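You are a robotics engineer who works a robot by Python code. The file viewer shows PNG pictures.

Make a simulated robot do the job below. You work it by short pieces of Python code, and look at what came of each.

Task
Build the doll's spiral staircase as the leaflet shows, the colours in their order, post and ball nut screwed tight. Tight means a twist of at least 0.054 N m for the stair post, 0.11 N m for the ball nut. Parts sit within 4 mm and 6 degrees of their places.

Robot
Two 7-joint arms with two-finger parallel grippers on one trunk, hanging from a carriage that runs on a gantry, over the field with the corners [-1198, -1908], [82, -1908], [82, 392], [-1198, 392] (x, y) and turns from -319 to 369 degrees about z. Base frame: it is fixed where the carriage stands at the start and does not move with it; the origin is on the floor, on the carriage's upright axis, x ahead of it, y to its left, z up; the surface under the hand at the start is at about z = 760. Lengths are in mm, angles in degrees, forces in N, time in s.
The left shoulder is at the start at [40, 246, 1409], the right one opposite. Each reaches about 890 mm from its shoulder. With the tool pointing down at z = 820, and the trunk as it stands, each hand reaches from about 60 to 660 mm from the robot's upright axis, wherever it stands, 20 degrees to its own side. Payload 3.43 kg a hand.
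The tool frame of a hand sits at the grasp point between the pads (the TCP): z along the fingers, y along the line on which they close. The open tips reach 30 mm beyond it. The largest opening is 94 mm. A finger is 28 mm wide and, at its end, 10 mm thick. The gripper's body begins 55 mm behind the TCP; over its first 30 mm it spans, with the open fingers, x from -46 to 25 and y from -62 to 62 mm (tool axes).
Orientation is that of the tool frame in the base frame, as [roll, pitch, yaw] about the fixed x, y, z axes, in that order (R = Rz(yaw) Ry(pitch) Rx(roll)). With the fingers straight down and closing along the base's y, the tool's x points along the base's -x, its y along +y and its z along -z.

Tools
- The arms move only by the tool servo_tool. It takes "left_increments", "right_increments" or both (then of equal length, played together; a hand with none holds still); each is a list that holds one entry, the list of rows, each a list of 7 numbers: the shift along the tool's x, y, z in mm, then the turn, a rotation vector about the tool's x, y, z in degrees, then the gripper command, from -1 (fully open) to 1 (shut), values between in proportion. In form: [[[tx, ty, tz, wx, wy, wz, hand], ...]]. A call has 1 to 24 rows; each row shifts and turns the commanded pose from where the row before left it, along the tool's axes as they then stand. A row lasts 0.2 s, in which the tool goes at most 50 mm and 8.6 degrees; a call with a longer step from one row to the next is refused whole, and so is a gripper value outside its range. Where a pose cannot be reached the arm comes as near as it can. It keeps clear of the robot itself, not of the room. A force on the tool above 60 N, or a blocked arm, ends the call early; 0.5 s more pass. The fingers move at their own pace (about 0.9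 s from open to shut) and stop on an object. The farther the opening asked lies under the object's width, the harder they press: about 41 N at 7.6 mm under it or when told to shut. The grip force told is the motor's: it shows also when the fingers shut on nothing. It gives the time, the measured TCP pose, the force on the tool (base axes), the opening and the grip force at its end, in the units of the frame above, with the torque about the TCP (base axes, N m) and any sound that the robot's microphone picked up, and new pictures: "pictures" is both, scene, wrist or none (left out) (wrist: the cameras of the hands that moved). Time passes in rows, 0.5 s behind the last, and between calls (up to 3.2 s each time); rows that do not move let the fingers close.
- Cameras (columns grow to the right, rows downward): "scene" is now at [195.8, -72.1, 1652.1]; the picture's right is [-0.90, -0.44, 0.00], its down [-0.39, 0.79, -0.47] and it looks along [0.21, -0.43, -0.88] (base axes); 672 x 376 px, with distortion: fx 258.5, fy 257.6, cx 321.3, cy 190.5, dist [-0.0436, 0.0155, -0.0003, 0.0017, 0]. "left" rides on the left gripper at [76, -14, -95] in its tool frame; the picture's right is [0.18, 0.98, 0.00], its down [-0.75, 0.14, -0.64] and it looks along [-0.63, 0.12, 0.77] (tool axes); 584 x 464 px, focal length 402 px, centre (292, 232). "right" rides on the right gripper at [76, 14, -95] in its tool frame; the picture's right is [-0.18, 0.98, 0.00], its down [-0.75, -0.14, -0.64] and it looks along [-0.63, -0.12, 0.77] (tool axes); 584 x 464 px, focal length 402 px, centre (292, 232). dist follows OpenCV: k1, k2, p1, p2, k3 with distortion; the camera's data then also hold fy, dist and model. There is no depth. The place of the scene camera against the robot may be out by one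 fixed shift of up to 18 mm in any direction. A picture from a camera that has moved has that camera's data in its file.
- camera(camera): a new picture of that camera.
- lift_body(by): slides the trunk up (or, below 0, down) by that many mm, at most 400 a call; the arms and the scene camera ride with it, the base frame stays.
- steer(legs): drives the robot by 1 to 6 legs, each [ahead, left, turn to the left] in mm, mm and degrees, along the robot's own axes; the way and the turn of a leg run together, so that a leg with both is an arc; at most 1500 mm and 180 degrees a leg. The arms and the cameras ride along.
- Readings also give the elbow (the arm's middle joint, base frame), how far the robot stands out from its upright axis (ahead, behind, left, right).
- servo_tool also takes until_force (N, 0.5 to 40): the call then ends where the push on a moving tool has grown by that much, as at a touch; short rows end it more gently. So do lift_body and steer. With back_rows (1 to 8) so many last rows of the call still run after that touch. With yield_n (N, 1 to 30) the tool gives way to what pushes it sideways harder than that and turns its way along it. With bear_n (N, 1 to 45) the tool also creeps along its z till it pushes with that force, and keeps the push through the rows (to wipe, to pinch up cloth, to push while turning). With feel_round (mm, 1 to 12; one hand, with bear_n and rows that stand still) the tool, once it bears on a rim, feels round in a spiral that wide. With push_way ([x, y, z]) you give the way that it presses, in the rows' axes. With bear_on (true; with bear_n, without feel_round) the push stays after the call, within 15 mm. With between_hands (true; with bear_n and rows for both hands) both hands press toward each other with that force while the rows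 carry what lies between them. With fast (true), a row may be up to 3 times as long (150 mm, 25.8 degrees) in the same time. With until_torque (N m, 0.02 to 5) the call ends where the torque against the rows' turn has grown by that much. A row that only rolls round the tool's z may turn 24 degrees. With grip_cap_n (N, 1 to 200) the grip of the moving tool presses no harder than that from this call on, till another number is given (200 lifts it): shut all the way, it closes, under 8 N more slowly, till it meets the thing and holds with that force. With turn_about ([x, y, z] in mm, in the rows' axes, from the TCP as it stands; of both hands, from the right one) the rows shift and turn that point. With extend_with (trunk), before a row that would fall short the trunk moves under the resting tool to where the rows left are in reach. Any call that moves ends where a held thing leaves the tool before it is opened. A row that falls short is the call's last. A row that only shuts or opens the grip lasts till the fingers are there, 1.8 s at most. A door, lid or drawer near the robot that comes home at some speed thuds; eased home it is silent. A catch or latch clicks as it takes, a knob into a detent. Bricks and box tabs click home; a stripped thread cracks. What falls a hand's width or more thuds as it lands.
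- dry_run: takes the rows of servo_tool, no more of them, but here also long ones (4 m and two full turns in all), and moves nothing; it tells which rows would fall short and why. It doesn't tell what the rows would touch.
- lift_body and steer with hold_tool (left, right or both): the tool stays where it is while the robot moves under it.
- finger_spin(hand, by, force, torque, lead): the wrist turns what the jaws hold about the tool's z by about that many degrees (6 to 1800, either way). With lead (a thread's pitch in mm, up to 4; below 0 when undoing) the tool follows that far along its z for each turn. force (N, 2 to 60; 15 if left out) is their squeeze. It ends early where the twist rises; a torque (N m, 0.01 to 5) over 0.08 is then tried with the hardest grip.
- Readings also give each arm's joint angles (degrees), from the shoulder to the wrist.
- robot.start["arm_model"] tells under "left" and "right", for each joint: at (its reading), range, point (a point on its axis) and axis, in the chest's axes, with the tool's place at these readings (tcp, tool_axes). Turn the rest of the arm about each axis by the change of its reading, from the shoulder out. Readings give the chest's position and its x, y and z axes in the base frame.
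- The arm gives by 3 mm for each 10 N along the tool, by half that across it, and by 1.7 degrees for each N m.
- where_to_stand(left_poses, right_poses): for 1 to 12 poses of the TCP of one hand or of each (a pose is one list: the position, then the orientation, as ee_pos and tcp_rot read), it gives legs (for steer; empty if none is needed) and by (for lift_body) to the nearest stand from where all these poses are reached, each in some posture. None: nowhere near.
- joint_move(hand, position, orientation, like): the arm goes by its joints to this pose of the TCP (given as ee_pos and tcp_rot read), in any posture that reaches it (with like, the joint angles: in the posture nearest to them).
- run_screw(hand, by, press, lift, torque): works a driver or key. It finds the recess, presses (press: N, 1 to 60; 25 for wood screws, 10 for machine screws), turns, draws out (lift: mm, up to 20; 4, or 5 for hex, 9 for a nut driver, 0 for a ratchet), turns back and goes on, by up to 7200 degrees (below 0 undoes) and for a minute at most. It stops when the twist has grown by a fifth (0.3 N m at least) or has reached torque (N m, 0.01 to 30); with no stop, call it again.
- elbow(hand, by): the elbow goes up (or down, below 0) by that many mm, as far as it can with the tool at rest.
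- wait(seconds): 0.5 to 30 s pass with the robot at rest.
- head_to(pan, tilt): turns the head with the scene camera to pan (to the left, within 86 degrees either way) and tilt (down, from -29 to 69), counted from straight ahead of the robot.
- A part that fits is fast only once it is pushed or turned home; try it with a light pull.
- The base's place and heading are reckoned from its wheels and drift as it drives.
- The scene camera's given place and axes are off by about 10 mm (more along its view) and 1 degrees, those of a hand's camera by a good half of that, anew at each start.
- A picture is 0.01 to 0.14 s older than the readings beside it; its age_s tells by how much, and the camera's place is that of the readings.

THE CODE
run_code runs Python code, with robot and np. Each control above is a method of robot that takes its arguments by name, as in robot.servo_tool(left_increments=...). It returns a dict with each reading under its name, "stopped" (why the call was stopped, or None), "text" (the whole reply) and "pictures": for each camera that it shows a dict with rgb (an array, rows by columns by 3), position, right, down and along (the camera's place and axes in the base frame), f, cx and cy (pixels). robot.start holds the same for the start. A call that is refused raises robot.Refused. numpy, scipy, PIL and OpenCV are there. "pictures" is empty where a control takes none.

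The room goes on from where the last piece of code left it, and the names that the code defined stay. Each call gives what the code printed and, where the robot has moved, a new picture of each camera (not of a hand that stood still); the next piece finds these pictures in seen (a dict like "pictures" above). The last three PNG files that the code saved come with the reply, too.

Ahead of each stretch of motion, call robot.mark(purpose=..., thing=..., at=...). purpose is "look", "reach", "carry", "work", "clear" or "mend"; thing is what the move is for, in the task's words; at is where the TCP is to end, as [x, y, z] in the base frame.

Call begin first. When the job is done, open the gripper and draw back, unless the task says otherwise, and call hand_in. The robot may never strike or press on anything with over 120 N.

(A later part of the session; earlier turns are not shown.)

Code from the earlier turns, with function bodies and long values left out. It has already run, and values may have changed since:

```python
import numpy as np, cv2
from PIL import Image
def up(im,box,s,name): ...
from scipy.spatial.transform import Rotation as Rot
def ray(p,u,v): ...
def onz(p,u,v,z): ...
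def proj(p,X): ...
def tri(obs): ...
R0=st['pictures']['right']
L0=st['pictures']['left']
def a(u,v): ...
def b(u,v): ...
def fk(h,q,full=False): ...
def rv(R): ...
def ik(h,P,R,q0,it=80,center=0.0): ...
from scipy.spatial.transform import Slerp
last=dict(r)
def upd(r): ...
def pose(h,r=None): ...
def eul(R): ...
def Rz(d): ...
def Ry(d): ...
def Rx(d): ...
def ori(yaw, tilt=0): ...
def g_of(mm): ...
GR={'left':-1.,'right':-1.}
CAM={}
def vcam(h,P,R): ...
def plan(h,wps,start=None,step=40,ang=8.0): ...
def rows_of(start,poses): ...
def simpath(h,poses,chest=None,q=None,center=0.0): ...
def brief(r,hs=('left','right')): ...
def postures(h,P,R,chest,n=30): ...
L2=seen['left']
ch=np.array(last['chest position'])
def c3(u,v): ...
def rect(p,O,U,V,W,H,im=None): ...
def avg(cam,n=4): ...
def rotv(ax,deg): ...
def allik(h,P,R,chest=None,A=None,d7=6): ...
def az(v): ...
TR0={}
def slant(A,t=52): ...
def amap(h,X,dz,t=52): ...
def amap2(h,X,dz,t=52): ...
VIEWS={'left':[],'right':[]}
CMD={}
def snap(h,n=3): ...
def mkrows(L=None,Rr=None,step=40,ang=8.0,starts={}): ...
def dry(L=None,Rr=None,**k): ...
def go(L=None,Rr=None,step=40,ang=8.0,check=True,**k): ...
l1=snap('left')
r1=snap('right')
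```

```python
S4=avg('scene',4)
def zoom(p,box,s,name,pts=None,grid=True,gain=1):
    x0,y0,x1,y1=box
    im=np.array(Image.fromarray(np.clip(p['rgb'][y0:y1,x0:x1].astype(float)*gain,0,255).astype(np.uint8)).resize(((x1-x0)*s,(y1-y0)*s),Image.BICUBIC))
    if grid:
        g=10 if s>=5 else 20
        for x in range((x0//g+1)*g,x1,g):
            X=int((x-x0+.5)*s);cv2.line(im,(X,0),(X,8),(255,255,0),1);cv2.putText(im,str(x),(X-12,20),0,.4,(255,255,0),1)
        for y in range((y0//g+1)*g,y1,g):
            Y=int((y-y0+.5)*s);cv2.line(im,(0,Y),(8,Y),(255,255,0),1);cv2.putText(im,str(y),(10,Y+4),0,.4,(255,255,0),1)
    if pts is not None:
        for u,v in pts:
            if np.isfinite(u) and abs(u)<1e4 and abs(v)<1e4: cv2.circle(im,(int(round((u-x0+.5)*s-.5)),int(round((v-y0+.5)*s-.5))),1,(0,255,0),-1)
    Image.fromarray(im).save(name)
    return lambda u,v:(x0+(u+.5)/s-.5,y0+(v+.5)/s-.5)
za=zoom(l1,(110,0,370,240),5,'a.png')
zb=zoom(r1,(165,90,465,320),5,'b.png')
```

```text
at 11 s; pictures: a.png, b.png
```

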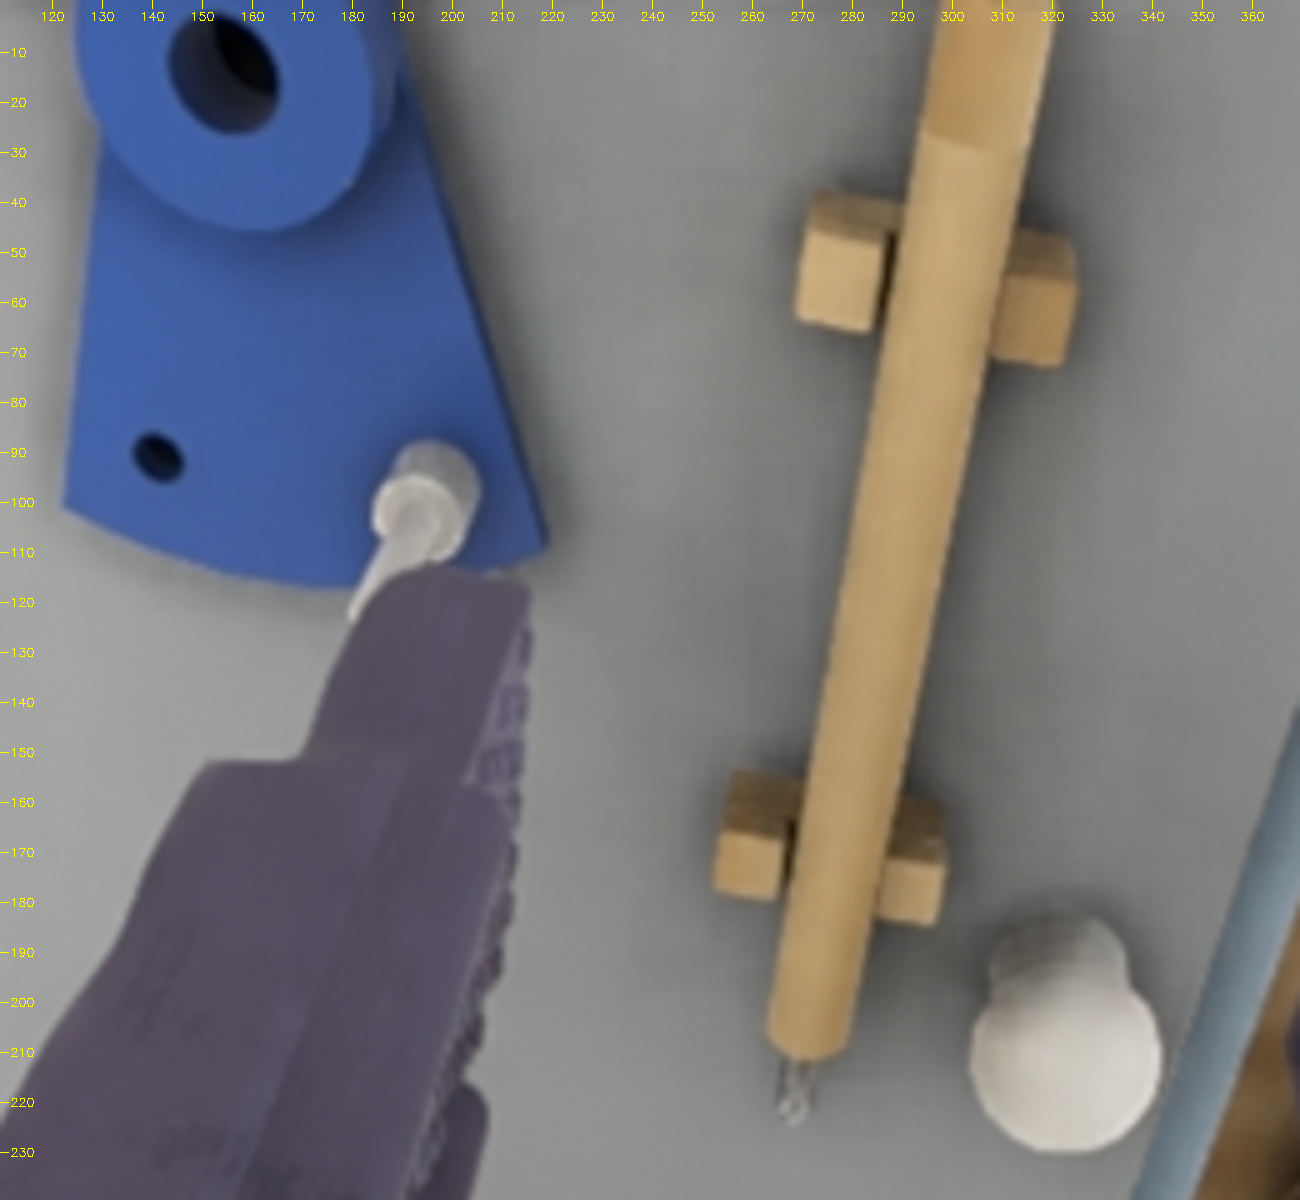

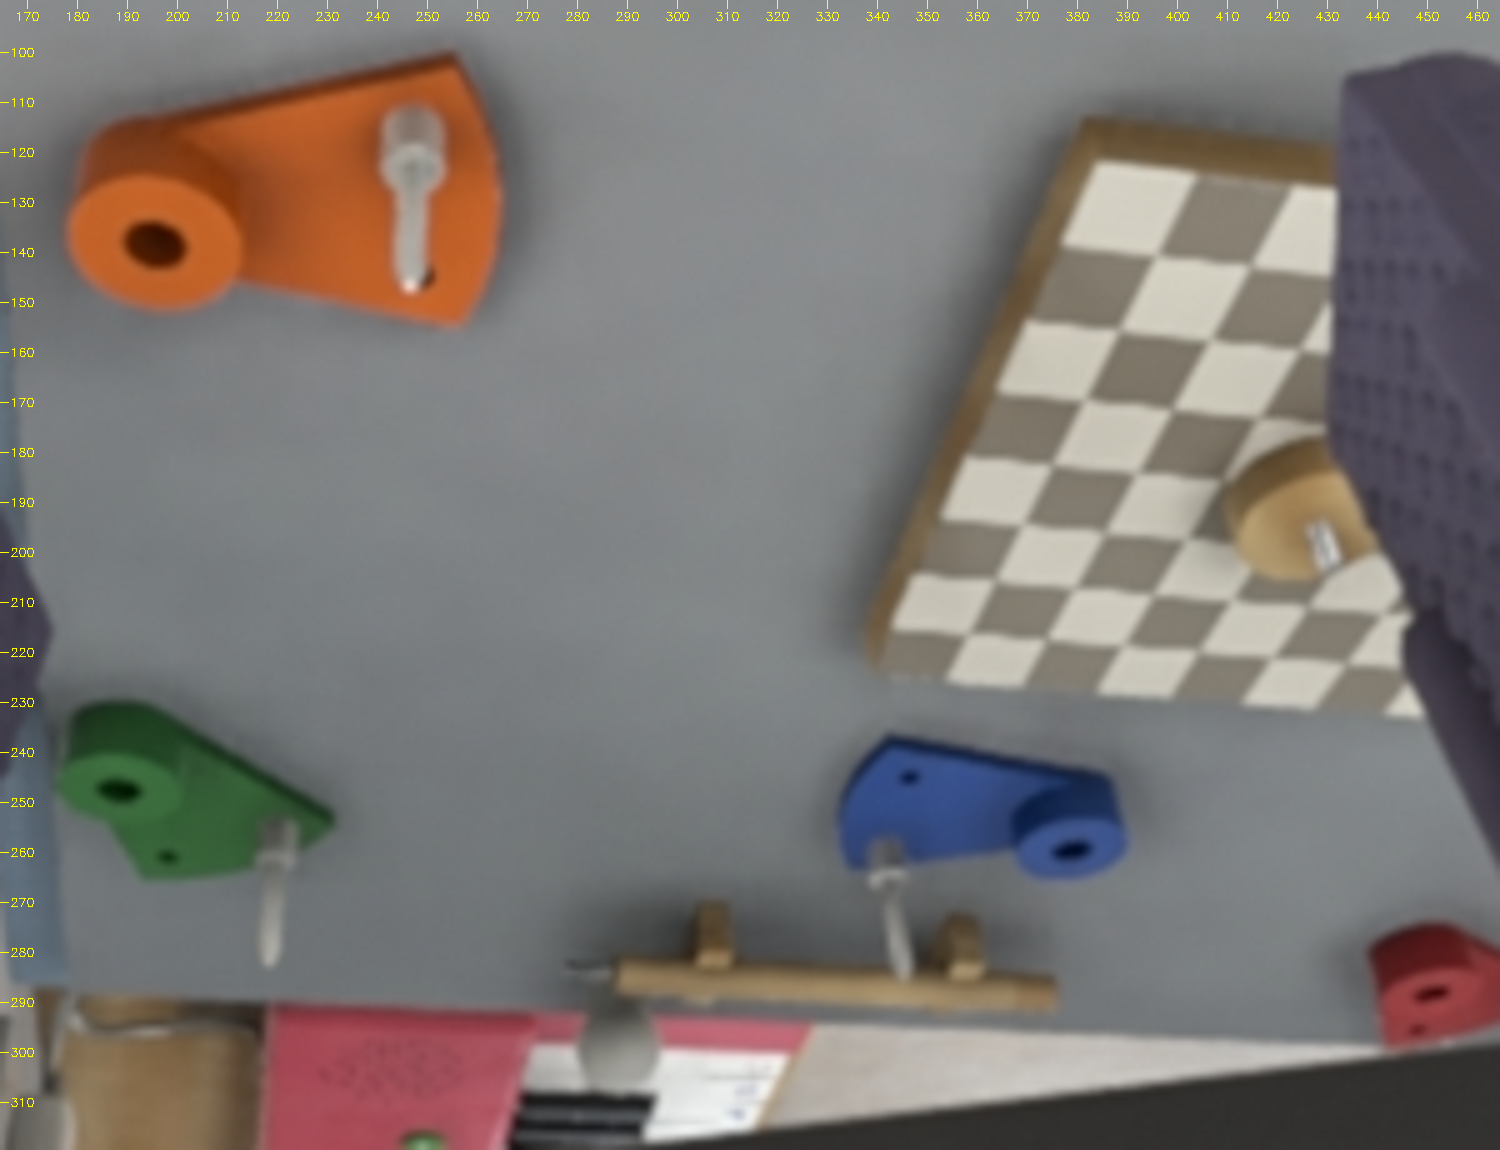

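```python
def cL2(u,v): return (180+(u+.5)/4-.5,(v+.5)/4-.5)
def cL0(u,v): return (130+(u+.5)/5-.5,(v+.5)/5-.5)
for n,o in dict(
 bluehub=[(l1,*za(224,72)),(r1,*zb(1072,851))],
 bluehole=[(l1,*za(159,458)),(r1,*zb(910,777))],
 stud=[(l1,*za(792,1112)),(r1,*zb(567,971))],
 stud0=[(l1,*za(792,1112)),(L0,*cL0(413,213))],
 top=[(l1,*za(808,1034)),(r1,*zb(616,976))],
 ring=[(l1,*za(975,136)),(r1,*zb(1017,992))],
 ball=[(l1,*za(1066,1058)),(r1,*zb(619,1049))],
 crad1=[(l1,*za(834,280)),(r1,*zb(966,970))],
 crad2=[(l1,*za(750,867)),(r1,*zb(714,958))],
 orhub=[(L2,*cL2(211,412)),(r1,*zb(155,245))],
 orhole=[(L2,*cL2(294,178)),(r1,*zb(420,277))],
 orpin=[(L2,*cL2(97,222)),(r1,*zb(411,287))],
 orcol=[(L2,*cL2(122,182)),(r1,*zb(413,170))],
 grhub=[(L2,*cL2(949,595)),(r1,*zb(118,791))],
 grhole=[(L2,*cL2(1143,568)),(r1,*zb(167,857))],
 grpin=[(L2,*cL2(1190,520)),(r1,*zb(270,962))],
).items(): print(n,tri(o))
o,d=ray(r1,*zb(1055,994));print('bottom',o+d*(-92-o[1])/d[1])
for z in (775,780,785,790):
    print(z,onz(l1,*za(975,136),z),onz(l1,*za(808,1034),z),np.linalg.norm(onz(l1,*za(921,128),z)-onz(l1,*za(1030,146),z)))
```

```text
bluehub (array([ 432.5, -178.2,  782.1]), [2.4, 2.4])
bluehole (array([ 483.2, -191.7,  768.9]), [2.5, 2.5])
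stud (array([567.2, -96.4, 780.9]), [3.7, 3.7])
stud0 (array([564.5, -97.5, 778.5]), [0.6, 0.6])
top (array([551.5, -96. , 781.6]), [4.0, 4.0])
ring (array([423. , -97.2, 783.7]), [1.7, 1.7])
ball (array([544.7, -58. , 787. ]), [3.9, 3.9])
crad1 (array([ 442.4, -109.4,  782.7]), [3.2, 3.2])
crad2 (array([ 523.3, -108.7,  781.5]), [3.3, 3.3])
orhub (array([ 688.1, -365.9,  778. ]), [1.8, 1.8])
orhole (array([ 636.2, -354. ,  766.4]), [1.3, 1.3])
orpin (array([ 639.7, -389.5,  809.5]), [1.5, 1.5])
orcol (array([ 640.6, -389.6,  777.3]), [1.0, 1.0])
grhub (array([ 700.2, -178.6,  780.2]), [2.9, 2.9])
grhole (array([ 689.2, -127.1,  767.9]), [2.9, 2.9])
grpin (array([ 657.4, -147.6,  812.6]), [2.8, 2.8])
bottom [409.7 -92.  781.7]
775 [423.4 -97.6 775. ] [551.9 -97.5 775. ] 12.539750134258538
780 [422.3 -97.9 780. ] [548.3 -97.8 780. ] 12.288351775512371
785 [421.2 -98.2 785. ] [544.6 -98.2 785. ] 12.03695341676622
790 [420.  -98.5 790. ] [540.9 -98.5 790. ] 11.785555058020057
at 11 s; pictures: none, as the robot has not moved
```

```python
robot.mark(purpose="reach",thing="stair post",at=[480,-98,838])
r=go(L=[((480,-98,838),ori(0),g_of(32),6)],Rr=[((550,-430,1020),ori(152,0),-1,6)])
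l2=snap('left');r2=snap('right')
za=zoom(l2,(130,0,430,240),4,'a.png')
zb=zoom(r2,(165,50,435,300),5,'b.png')
```

```text
t 13.2 stopped: None chest [70.6, -296.1, 1409.0]
  left [480.9, -96.9, 837.0] [179.7, 0.2, -179.9] F [0.3, 0.1, -0.2] T [0.0, 0.0, -0.02] gap 32.0 gf 0.0 q [-2.7, 0.8, -7.4, 91.1, -4.2, -88.2, 11.4] elb [121.6, -48.1, 1069.1]
  right [551.7, -428.4, 1022.3] [-179.8, -0.1, -28.0] F [0.5, 0.3, 0.2] T [0.0, -0.01, -0.01] gap 94.1 gf 0.0 q [96.2, 23.5, -121.4, 95.8, -60.5, 2.8, 9.8] elb [431.9, -653.0, 1428.3]
  >> left joints allow a turn about the tool's z of: [290.0, -180.0]
  >> right joints allow a turn about the tool's z of: [170.0, -190.0]
at 13 s; pictures: scene, right, left, a.png, b.png
```

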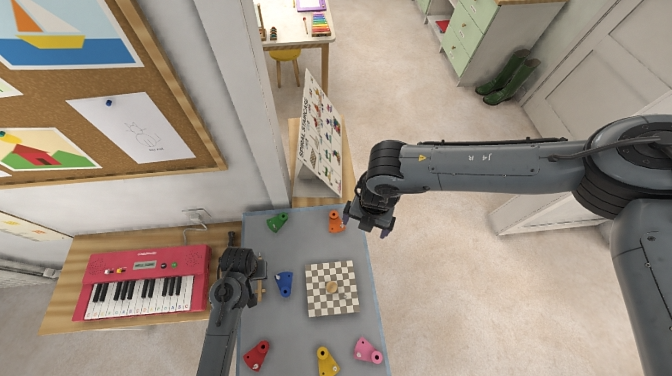

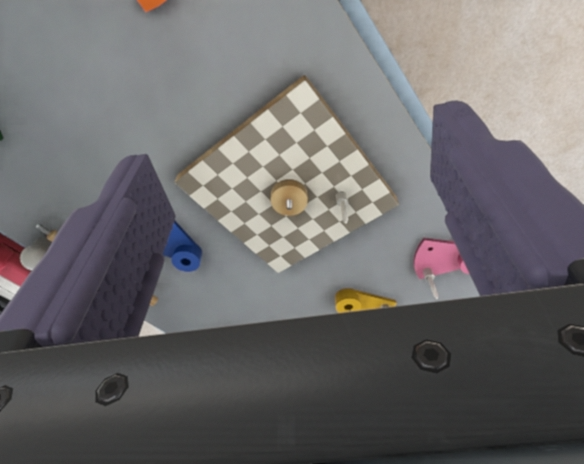

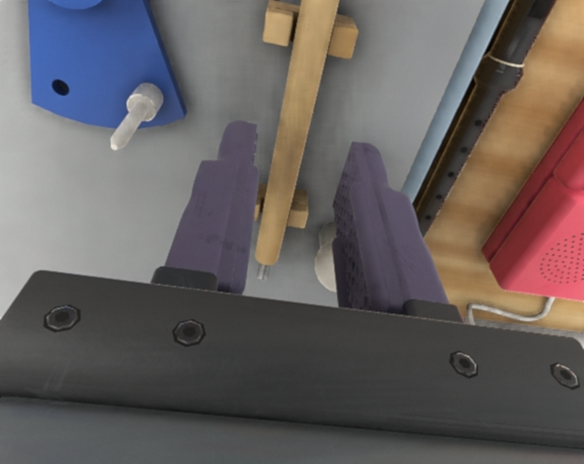

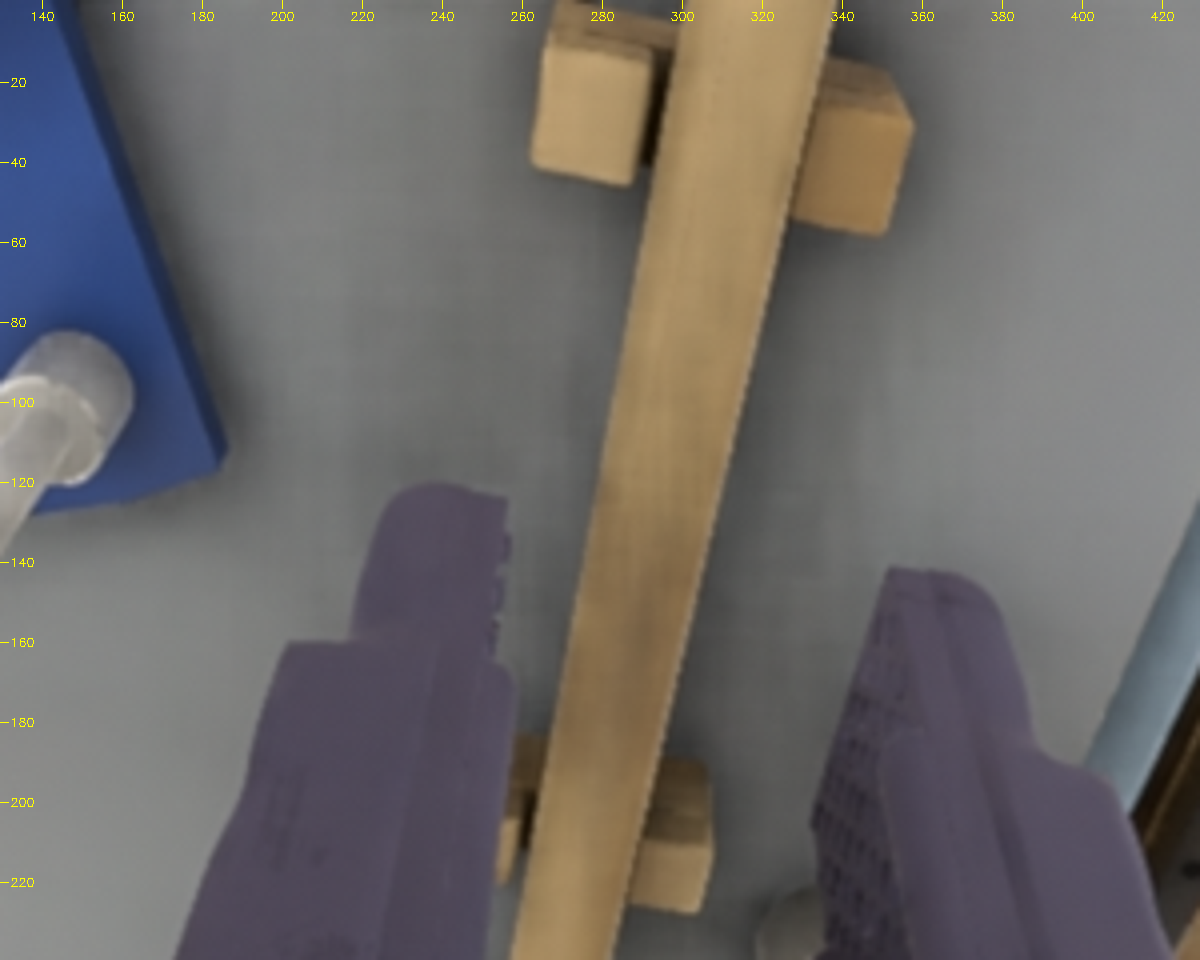

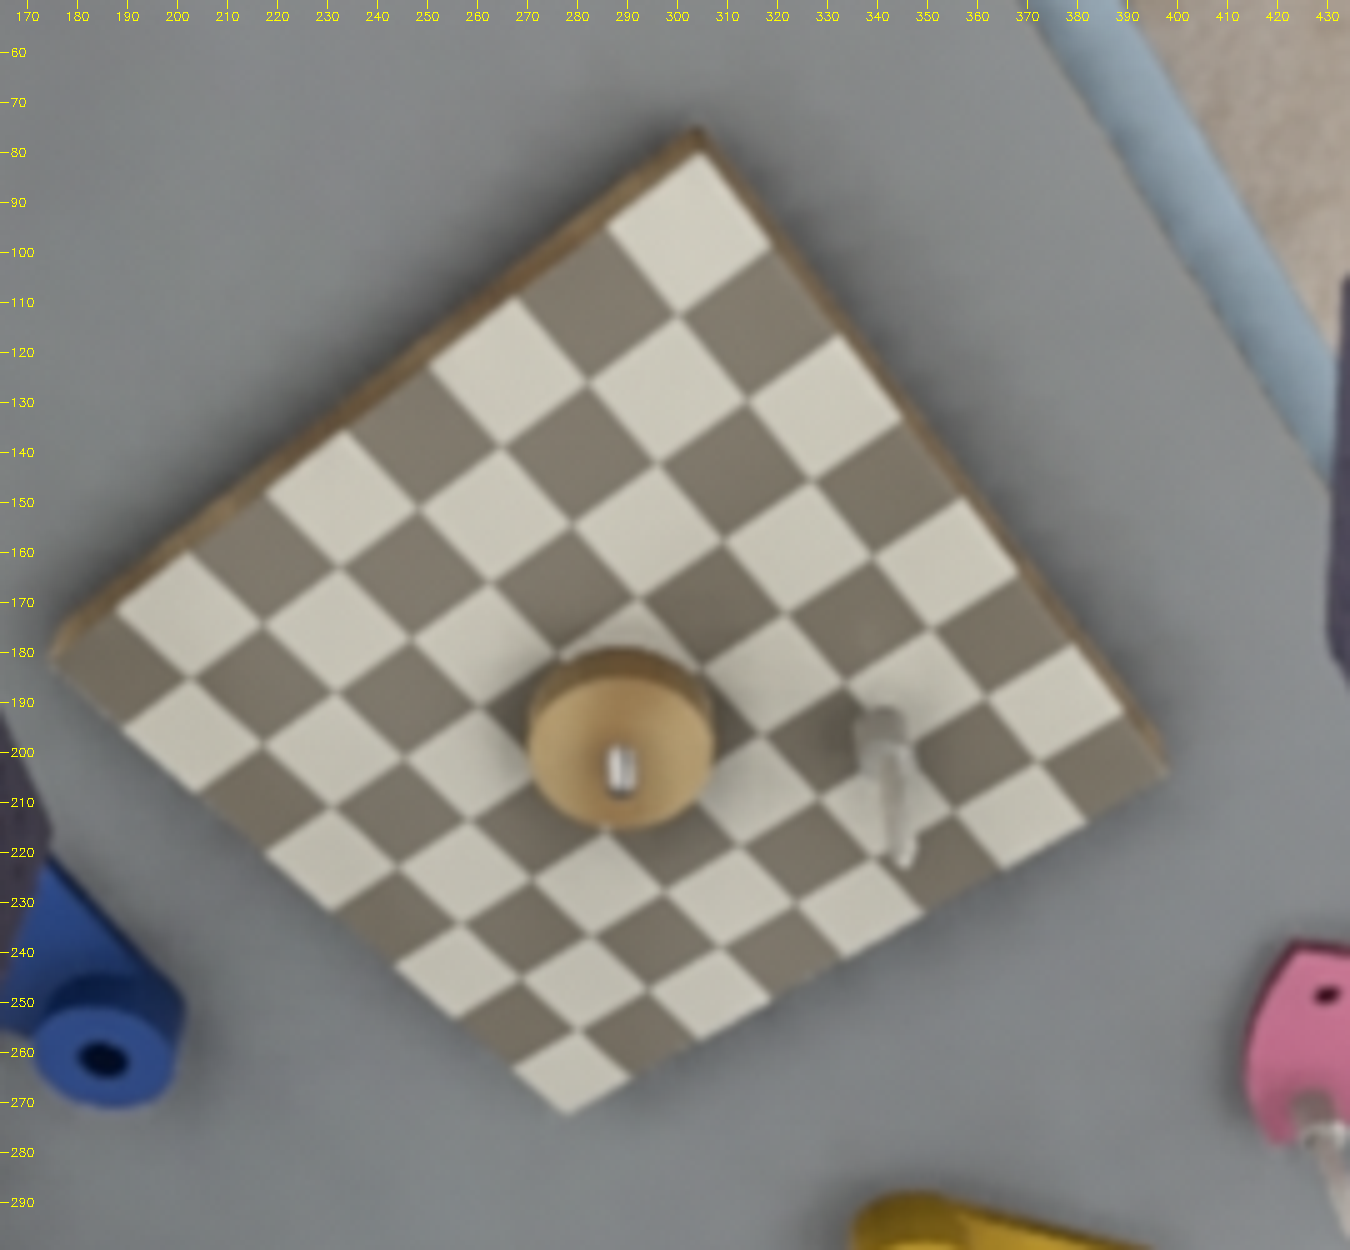

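```python
np.set_printoptions(precision=2)
for h in VIEWS:
    for p in VIEWS[h]:
        M=np.stack([p['right'],p['down'],p['along']],1)
        print(h,p['R'].T@(p['position']-p['P']),np.degrees(rv(p['R'].T@M@CAM[h][1].T)))
for i in range(2):
    c=robot.camera(camera='right');print(c['text'][:300],c['pictures']['right']['position'])
IJ=np.array([(i,j) for i in range(-3,4) for j in range(-3,4)],float)
def corners(p,guess,win=4,tol=2.5):
    g=cv2.cvtColor(p['rgb'],cv2.COLOR_RGB2GRAY).astype(np.float32)
    H=cv2.findHomography(IJ,guess)[0]
    out=[]
    for k,(u,v) in enumerate(guess):
        if not(win+3<u<584-win-3 and win+3<v<464-win-3): continue
        c=cv2.cornerSubPix(g,np.array([[[u,v]]],np.float32),(win,win),(-1,-1),(3,50,1e-3))[0,0]
        if np.hypot(*(c-(u,v)))>tol: continue
        ok=True
        for rr in (.15,.3):
            q=cv2.perspectiveTransform((IJ[k]+rr*np.array([[1,1],[-1,-1],[1,-1],[-1,1]]))[None],H)[0]+c-(u,v)
            s=cv2.remap(g,q[None,:,0].astype(np.float32),q[None,:,1].astype(np.float32),cv2.INTER_LINEAR)[0]
            con=abs(s[0]+s[1]-s[2]-s[3])/2
            if con<25 or max(abs(s[0]-s[1]),abs(s[2]-s[3]))>.3*con: ok=False
        if ok: out.append((*IJ[k],*c))
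    return np.array(out)
def Hg(ij,uv): return cv2.perspectiveTransform(IJ[None],cv2.findHomography(np.array(ij,float),np.array(uv,float))[0])[0]
r2['c']=corners(r2,Hg([(4,-4),(-4,-4),(-4,4),(4,4)],[zb(700,153),zb(1170,772),zb(568,1115),zb(50,660)]))
z1=lambda u,v:(165+(u+.5)/5-.5,90+(v+.5)/5-.5)
r1['c']=corners(r1,Hg([(4,-4),(2,-4),(0,3),(4,4),(3,-3),(3,3)],[z1(1096,161),z1(1292,186),z1(1275,655),z1(872,672),z1(1157,256),z1(970,635)]),win=3)
def boardpts(bp,ij,sq=20.):
    return np.c_[ij*sq,np.zeros(len(ij))]@Rz(bp[3]).T+bp[:3]
from scipy.optimize import least_squares as lsq
for p in (r1,r2):
    c=p['c'];s=lsq(lambda x:(proj(p,boardpts(x,c[:,:2]))-c[:,2:]).ravel(),[437,-333,770,0]);print(len(c),s.x,np.sqrt(np.mean(s.fun**2)))
z0=lambda u,v:(110+(u+.5)/5-.5,(v+.5)/5-.5)
for o in ([(l1,*z0(796,318)),(l2,*za(531,165))],[(l1,*z0(1060,367)),(l2,*za(886,235))],[(l1,*z0(936,924)),(l2,*za(698,912))],[(l1,*z0(159,458)),(l2,60.3,87.3)]): print(tri(o))
for z in (778,782):
    print([ (onz(l2,*za(*u),z)+onz(l2,*za(*v),z))/2 for u,v in (((682,0),(834,20)),((513,945),(612,958)))])
```

```text
left [ 77.   -14.96 -92.95] [ 0.03 -0.18 -0.13]
left [ 75.49 -14.07 -95.34] [ 0.03 -0.01 -0.07]
right [ 77.51  13.41 -95.72] [ 0.32  0.02 -0.1 ]
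right [ 76.04  13.92 -94.82] [ 0.27 -0.04 -0.08]
taken [ 612.  -476.6 1117.2]
taken [ 612.  -476.6 1117.2]
3 [ 441.26 -360.93  808.71    6.73] 0.5063851369717601
38 [ 436.62 -331.32  786.45   -0.34] 0.12686988236452426
(array([ 454.32, -114.39,  751.2 ]), [0.3, 0.3])
(array([443.05, -83.53, 788.98]), [0.9, 0.9])
(array([516.49, -84.24, 793.63]), [0.1, 0.1])
(array([ 483.32, -193.85,  765.02]), [0.7, 0.7])
[array([431.23, -96.57, 778.  ]), array([538.56, -96.6 , 778.  ])]
[array([430.55, -96.96, 782.  ]), array([535.09, -96.99, 782.  ])]
at 13 s; pictures: none, as the robot has not moved
```

```python
r1['c']=corners(r1,Hg([(4,-4),(2,-4),(4,4),(3,-3),(3,3),(1,3)],[z1(1096,161),z1(1292,186),z1(872,672),z1(1157,256),z1(970,635),z1(1122,646)]),win=3)
print(len(r1['c']))
s=lsq(lambda x:np.concatenate([(proj(p,boardpts(x[:4],p['c'][:,:2],x[4]))-p['c'][:,2:]).ravel() for p in (r1,r2)]),[437,-333,770,0,21]);print(s.x,np.sqrt(np.mean(s.fun**2)))
def linedist(p,uv,X,D):
    o,d=ray(p,*uv);n=np.cross(d,D);n/=np.linalg.norm(n);return (o-X)@n
E=[(l1,z0(921,128)),(l1,z0(1030,146)),(l1,z0(768,1025)),(l1,z0(850,1035)),(l2,za(682,0)),(l2,za(834,20)),(l2,za(513,945)),(l2,za(612,958))]
s=lsq(lambda x:[abs(linedist(p,uv,np.array([480,x[0],x[1]]),np.array([1,x[2],0])))-x[3] for p,uv in E],[-97.5,780,0,6]);print(s.x,s.fun)
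```

```text
21
[ 432.57 -328.22  779.28   -0.37   20.39] 0.3204507365205899
[-99.51 807.    -0.     5.33] [ 0.21  0.04  0.25  0.11 -0.18 -0.01 -0.28 -0.14]
at 13 s; pictures: none, as the robot has not moved
```

```python
def nrm(M):
    u,s_,vt=np.linalg.svd(M);return u@vt
def nomcam(s):
    pos=np.array([76,14*s,-95.]);al=np.array([-.6315,-.1175*s,.7664]);al/=np.linalg.norm(al)
    ri=np.cross(al,[0,0,1.]);ri/=np.linalg.norm(ri);ri*=np.sign(ri[1]);return pos,np.stack([ri,np.cross(al,ri),al],1)
CAM={'left':nomcam(-1),'right':nomcam(1)};print(CAM)
TL=vcam('left',np.zeros(3),np.eye(3));TRr=vcam('right',np.zeros(3),np.eye(3))
for uv in (za(508,498),za(888,567),z0(530,590),(389.5,149.5),(165,108),(436,157)): print('L',onz(TL,*uv,30))
for uv in ((148,154),z1(1345,77),(175,215),(430,178)): print('R',onz(TRr,*uv,30))
def samp(img,q):
    q=np.asarray(q,np.float32);return cv2.remap(img,q[...,0],q[...,1],cv2.INTER_CUBIC,borderMode=cv2.BORDER_REPLICATE)
def edges(p,pts,nor,w=3.,img=None):
    img=(p['rgb'].astype(np.float32) if img is None else img.astype(np.float32))
    t=np.arange(-w-.5,w+.51,.1);q=pts[:,None]+t[None,:,None]*nor[:,None]
    v=samp(img,q);v=v.reshape(v.shape[0],v.shape[1],-1)
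    g=np.linalg.norm(v[:,10:]-v[:,:-10],axis=2);tt=t[5:-5];k=g.argmax(1)
    off=np.zeros(len(pts))
    for i in range(len(pts)):
        m=(np.abs(tt-tt[k[i]])<1.3);ww=np.clip(g[i]-.5*g[i,k[i]],0,None)*m;off[i]=(ww*tt).sum()/max(ww.sum(),1e-9)
    ins=(pts[:,0]>w+1)&(pts[:,0]<583-w-1)&(pts[:,1]>w+1)&(pts[:,1]<463-w-1)
    return pts+off[:,None]*nor,g.max(1)*((k>0)&(k<len(tt)-1)&ins)
def segedge(p,a_,b_,n=25,w=3,img=None):
    a_=np.array(a_,float);b_=np.array(b_,float);pts=a_+np.linspace(.05,.95,n)[:,None]*(b_-a_);d=(b_-a_)/np.linalg.norm(b_-a_)
    e,g=edges(p,pts,np.tile([-d[1],d[0]],(n,1)),w,img);return e[g>5]
E=[]
for p,a_,b_ in ((l1,z0(880,340),z0(808,760)),(l1,z0(985,380),z0(905,780)),(l2,za(650,200),za(550,720)),(l2,za(785,250),za(662,750))):
    im=p['rgb'].astype(float);E+=[(p,uv) for uv in segedge(p,a_,b_,img=im[...,0]-im[...,2])]
s=lsq(lambda x:[abs(linedist(p,uv,np.array([480,x[0],x[1]]),np.array([1,x[2],0])))-x[3] for p,uv in E],[-97.5,780,0,6]);print(s.x,np.degrees(s.x[2]),s.fun.std())
```

```text
{'left': (array([ 76., -14., -95.]), array([[ 0.18, -0.75, -0.63],
       [ 0.98,  0.14,  0.12],
       [-0.  , -0.64,  0.77]])), 'right': (array([ 76.,  14., -95.]), array([[-0.18, -0.75, -0.63],
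       [ 0.98, -0.14, -0.12],
       [ 0.  , -0.64,  0.77]]))}
L [ 16.67 -14.87  30.  ]
L [16.38 17.78 30.  ]
L [ 16.48 -28.37  30.  ]
L [15.79 31.52 30.  ]
L [ 16.77 -44.61  30.  ]
L [15.98 48.54 30.  ]
R [ 17.09 -48.05  30.  ]
R [16.93 49.19 30.  ]
R [-10.08 -48.62  30.  ]
R [-10.95  48.99  30.  ]
[-99.92 810.88  -0.     5.11] -0.0501441755551382 0.2630851577902584
at 13 s; pictures: none, as the robot has not moved
```

```python
robot.mark(purpose="reach",thing="stair post",at=[480,-98.6,800])
r=go(L=[((480,-98.6,800),ori(0),g_of(24),4)],until_force=6)
if r['stopped'] is None:
    r=go(L=[(None,None,1.0,1)],check=False)
l3=snap('left')
```

```text
t 15.3 stopped: None chest [70.6, -296.1, 1409.0]
  left [481.7, -98.6, 800.3] [-179.8, -0.5, -179.7] F [-0.2, -0.1, -0.5] T [0.03, -0.02, 0.02] gap 23.1 gf 0.1 q [-1.3, 0.5, -7.3, 83.6, -4.1, -82.6, 11.2] elb [129.6, -49.4, 1069.6]
  >> left joints allow a turn about the tool's z of: [330.0, -120.0]
t 16.5 stopped: None chest [70.5, -296.4, 1409.0]
  left [481.3, -98.9, 800.4] [-179.7, -0.3, -180.0] F [0.0, -2.0, 0.4] T [-0.01, -0.03, -0.04] gap 10.7 gf 40.9 q [-1.3, 0.4, -7.2, 83.6, -4.2, -82.6, 11.1] elb [131.7, -50.7, 1071.7]
  >> left joints allow a turn about the tool's z of: [330.0, -120.0]
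at 17 s; pictures: scene, left
```

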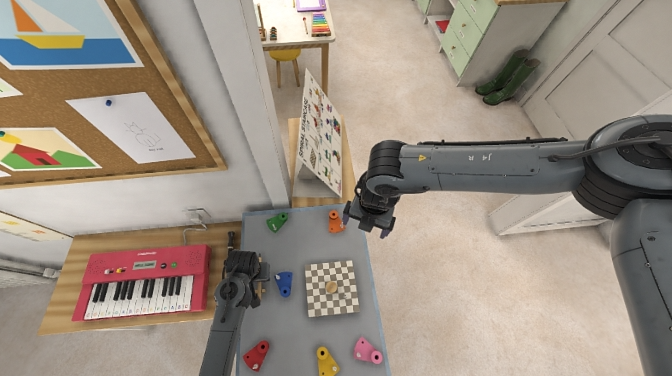

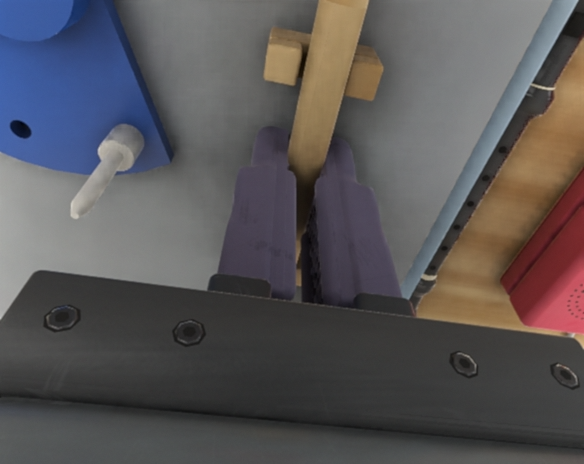

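```python
def spline(h,wps,n,start=None):
    # smooth path through waypoints (P,R,g), n rows, spaced by row budget
    from scipy.interpolate import PchipInterpolator as PC
    from scipy.spatial.transform import RotationSpline
    s0=start or (*pose(h),GR[h]);W=[s0]
    for w in wps: W.append((np.array(w[0],float),w[1] if w[1] is not None else W[-1][1],w[2] if len(w)>2 and w[2] is not None else W[-1][2]))
    d=[max(np.linalg.norm(b_[0]-a_[0])/40,np.degrees(np.linalg.norm(rv(b_[1]@a_[1].T)))/8,.3) for a_,b_ in zip(W,W[1:])]
    t=np.r_[0,np.cumsum(d)]
    n=n or int(np.ceil(t[-1]*1.0))
    tt=np.linspace(0,t[-1],n+1)[1:]
    Ps=PC(t,np.array([w[0] for w in W]))(tt);Rs=Slerp(t,Rot.from_matrix([w[1] for w in W]))(np.minimum(tt,t[-1])).as_matrix();gs=np.interp(tt,t,[w[2] for w in W])
    return [(P,R,float(g)) for P,R,g in zip(Ps,Rs,gs)]
def gos(L=None,Rr=None,**k): return go(L,Rr,step=49.5,ang=8.55,**k)
Lw=spline('left',[((481,-99,845),ori(0),1),((462,-170,915),ori(-26,34),1),((427.5,-311,906),ori(-70,90),1)],18)
Rw=spline('right',[((472,-315,1012),ori(200),-1)],18)
robot.mark(purpose="carry",thing="stair post",at=[427.5,-311,906])
r=gos(Lw,Rw)
l4=snap('left');r3=snap('right')
```

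```text
t 20.6 stopped: None chest [70.4, -296.1, 1408.6]
  left [426.6, -310.7, 905.7] [142.2, 89.6, 72.7] F [-0.3, 0.1, -0.3] T [0.0, -0.03, 0.01] gap 10.7 gf 41.4 q [-6.8, 6.6, -12.5, 74.4, -60.4, 16.3, -18.0] elb [96.6, -19.4, 1072.5]
  right [469.4, -316.1, 1011.1] [180.0, 0.2, 20.1] F [0.1, 0.0, 0.4] T [0.01, -0.05, 0.0] gap 94.1 gf 0.1 q [96.9, 7.1, -122.8, 102.1, -57.5, 0.5, -16.6] elb [453.0, -554.9, 1431.9]
  >> left joints allow a turn about the tool's z of: [240.0, -200.0]
  >> right joints allow a turn about the tool's z of: [200.0, -170.0]
at 21 s; pictures: scene, right, left
```

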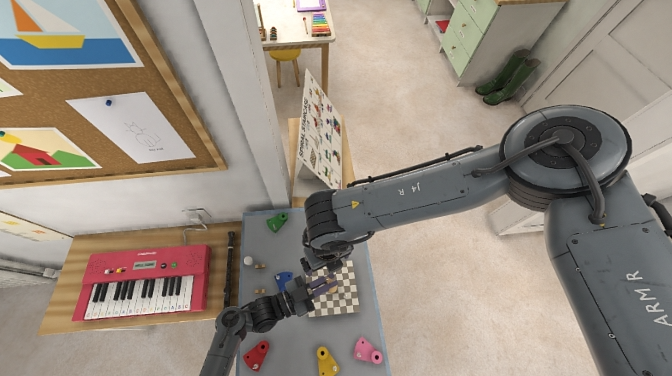

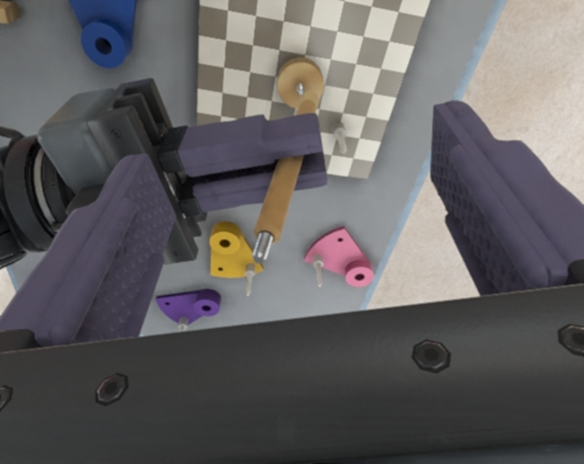

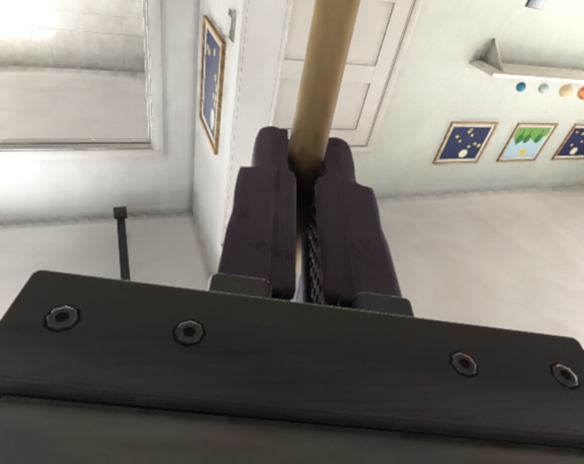

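```python
def toolfromcam(p):
    h=p['h'];M=nrm(np.stack([p['right'],p['down'],p['along']],1));R=M@CAM[h][1].T
    return p['position']-R@CAM[h][0],R
for h in VIEWS:
    for p in VIEWS[h]:
        P,R=toolfromcam(p);print(h,P,p['P']-P,np.degrees(rv(p['R']@R.T)))
def findboard(p,bp,sq,win=4):
    best=None
    for du in (0,-4,4):
        for dv in (0,-4,4):
            c=corners(p,proj(p,boardpts(bp,IJ,sq))+[du,dv],win=win,tol=4)
            if best is None or len(c)>len(best): best=c
    if len(best)>=6: best=corners(p,Hg(best[:,:2],best[:,2:]),win=win,tol=1.0)
    return best
r3['c']=findboard(r3,np.array([432.6,-328.2,779.3,-.37]),20.39);print(len(r3['c']))
def camx(p,x,basis='cam'):
    h=p['h'];P,R=toolfromcam(p) if basis=='cam' else (p['P'],p['R'])
    M=R@Rot.from_rotvec(np.radians(x[3:6])).as_matrix()@CAM[h][1]
    q=dict(p);q.update(position=P+R@(CAM[h][0]+x[:3]),right=M[:,0],down=M[:,1],along=M[:,2],TP=P,TR=R);return q
for basis in ('cam','tcp'):
    f=lambda x:np.concatenate([(proj(camx(p,x[5:],basis),boardpts(x[:4],p['c'][:,:2],x[4]))-p['c'][:,2:]).ravel() for p in (r1,r2,r3)]+[x[5:8]/4*.2,x[8:]/.5*.2])
    s=lsq(f,[433,-329,777,0,20.5,0,0,0,0,0,0]);print(basis,s.x,np.sqrt(np.mean(s.fun**2)))
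za=zoom(r3,(170,40,400,280),5,'a.png')
```

```text
left [ 443.84 -100.54  929.59] [0.76 0.64 1.81] [ 0.01  0.18 -0.26]
left [481.38 -96.73 837.36] [-0.48 -0.17 -0.36] [ 0.01  0.01 -0.19]
left [481.04 -98.29 800.96] [ 0.26 -0.61 -0.56] [-0.07 -0.06 -0.23]
left [ 427.07 -311.53  906.36] [-0.47  0.83 -0.66] [-0.01 -0.08  0.04]
right [ 634.74 -541.41 1013.97] [-1.14  1.31 -0.37] [-0.03  0.06 -0.03]
right [ 551.66 -428.29 1022.21] [ 0.04 -0.11  0.09] [-0.05 -0.06 -0.02]
right [ 468.6  -316.52 1012.5 ] [ 0.8   0.42 -1.4 ] [0.05 0.06 0.03]
20
cam [ 432.23 -333.65  788.7    -0.4    19.88   -4.      1.68   -0.2    -0.34   -0.04   -0.05] 0.12059181646503205
tcp [ 431.   -332.05  792.57   -0.02   19.9    -5.91   -0.99   -5.72   -0.41    0.08   -0.43] 0.12322504692113477
at 21 s; pictures: a.png
```

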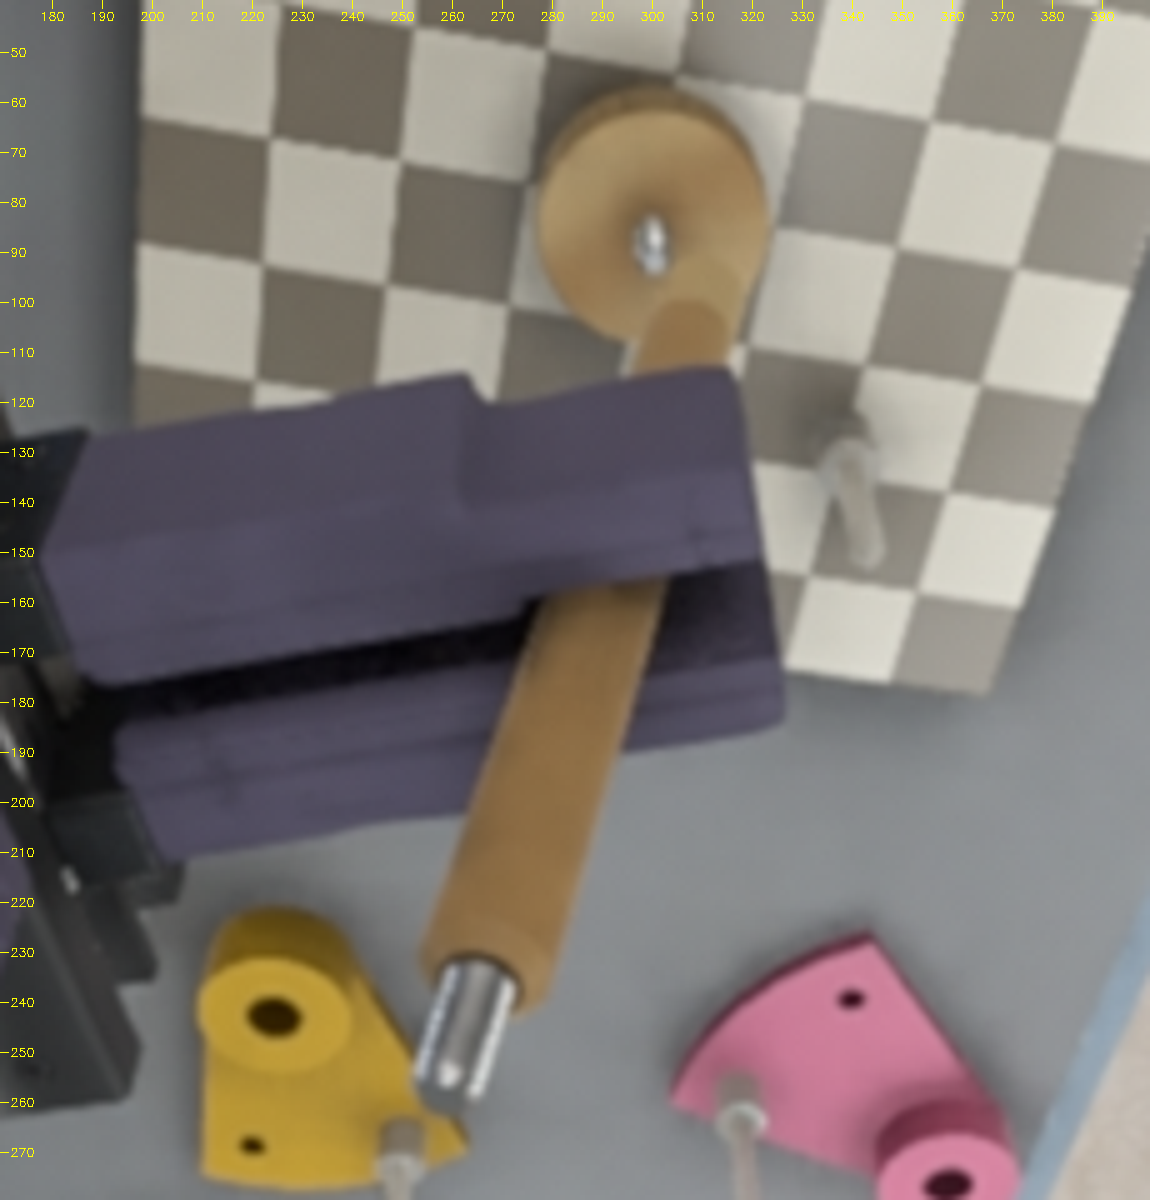

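```python
def multi(items,name,cols=2):
    ims=[];fs=[]
    for it in items:
        p,box,s=it[:3];zoom(p,box,s,'tmp.jpg',*it[3:]);
        fs.append(zoom(p,box,s,'tmp.bmp',*it[3:]));ims.append(np.array(Image.open('tmp.bmp')))
    H=max(i.shape[0] for i in ims);W=max(i.shape[1] for i in ims);rows=(len(ims)+cols-1)//cols
    out=np.zeros((H*rows,W*cols,3),np.uint8)
    for k,i in enumerate(ims): out[k//cols*H:k//cols*H+i.shape[0],k%cols*W:k%cols*W+i.shape[1]]=i
    Image.fromarray(out).save(name)
    return lambda u,v:fs[int(v//H)*cols+int(u//W)](u%W,v%H)
ma=multi([(R0,(110,140,190,270),7,None,True,1.4),(r3,(415,90,495,220),7,None,True,1.4)],'a.png')
mb=multi([(L0,(120,95,200,225),7,None,True,1.4),(L0,(395,145,475,275),7,None,True,1.4)],'b.png')
```

```text
at 21 s; pictures: a.png, b.png
```

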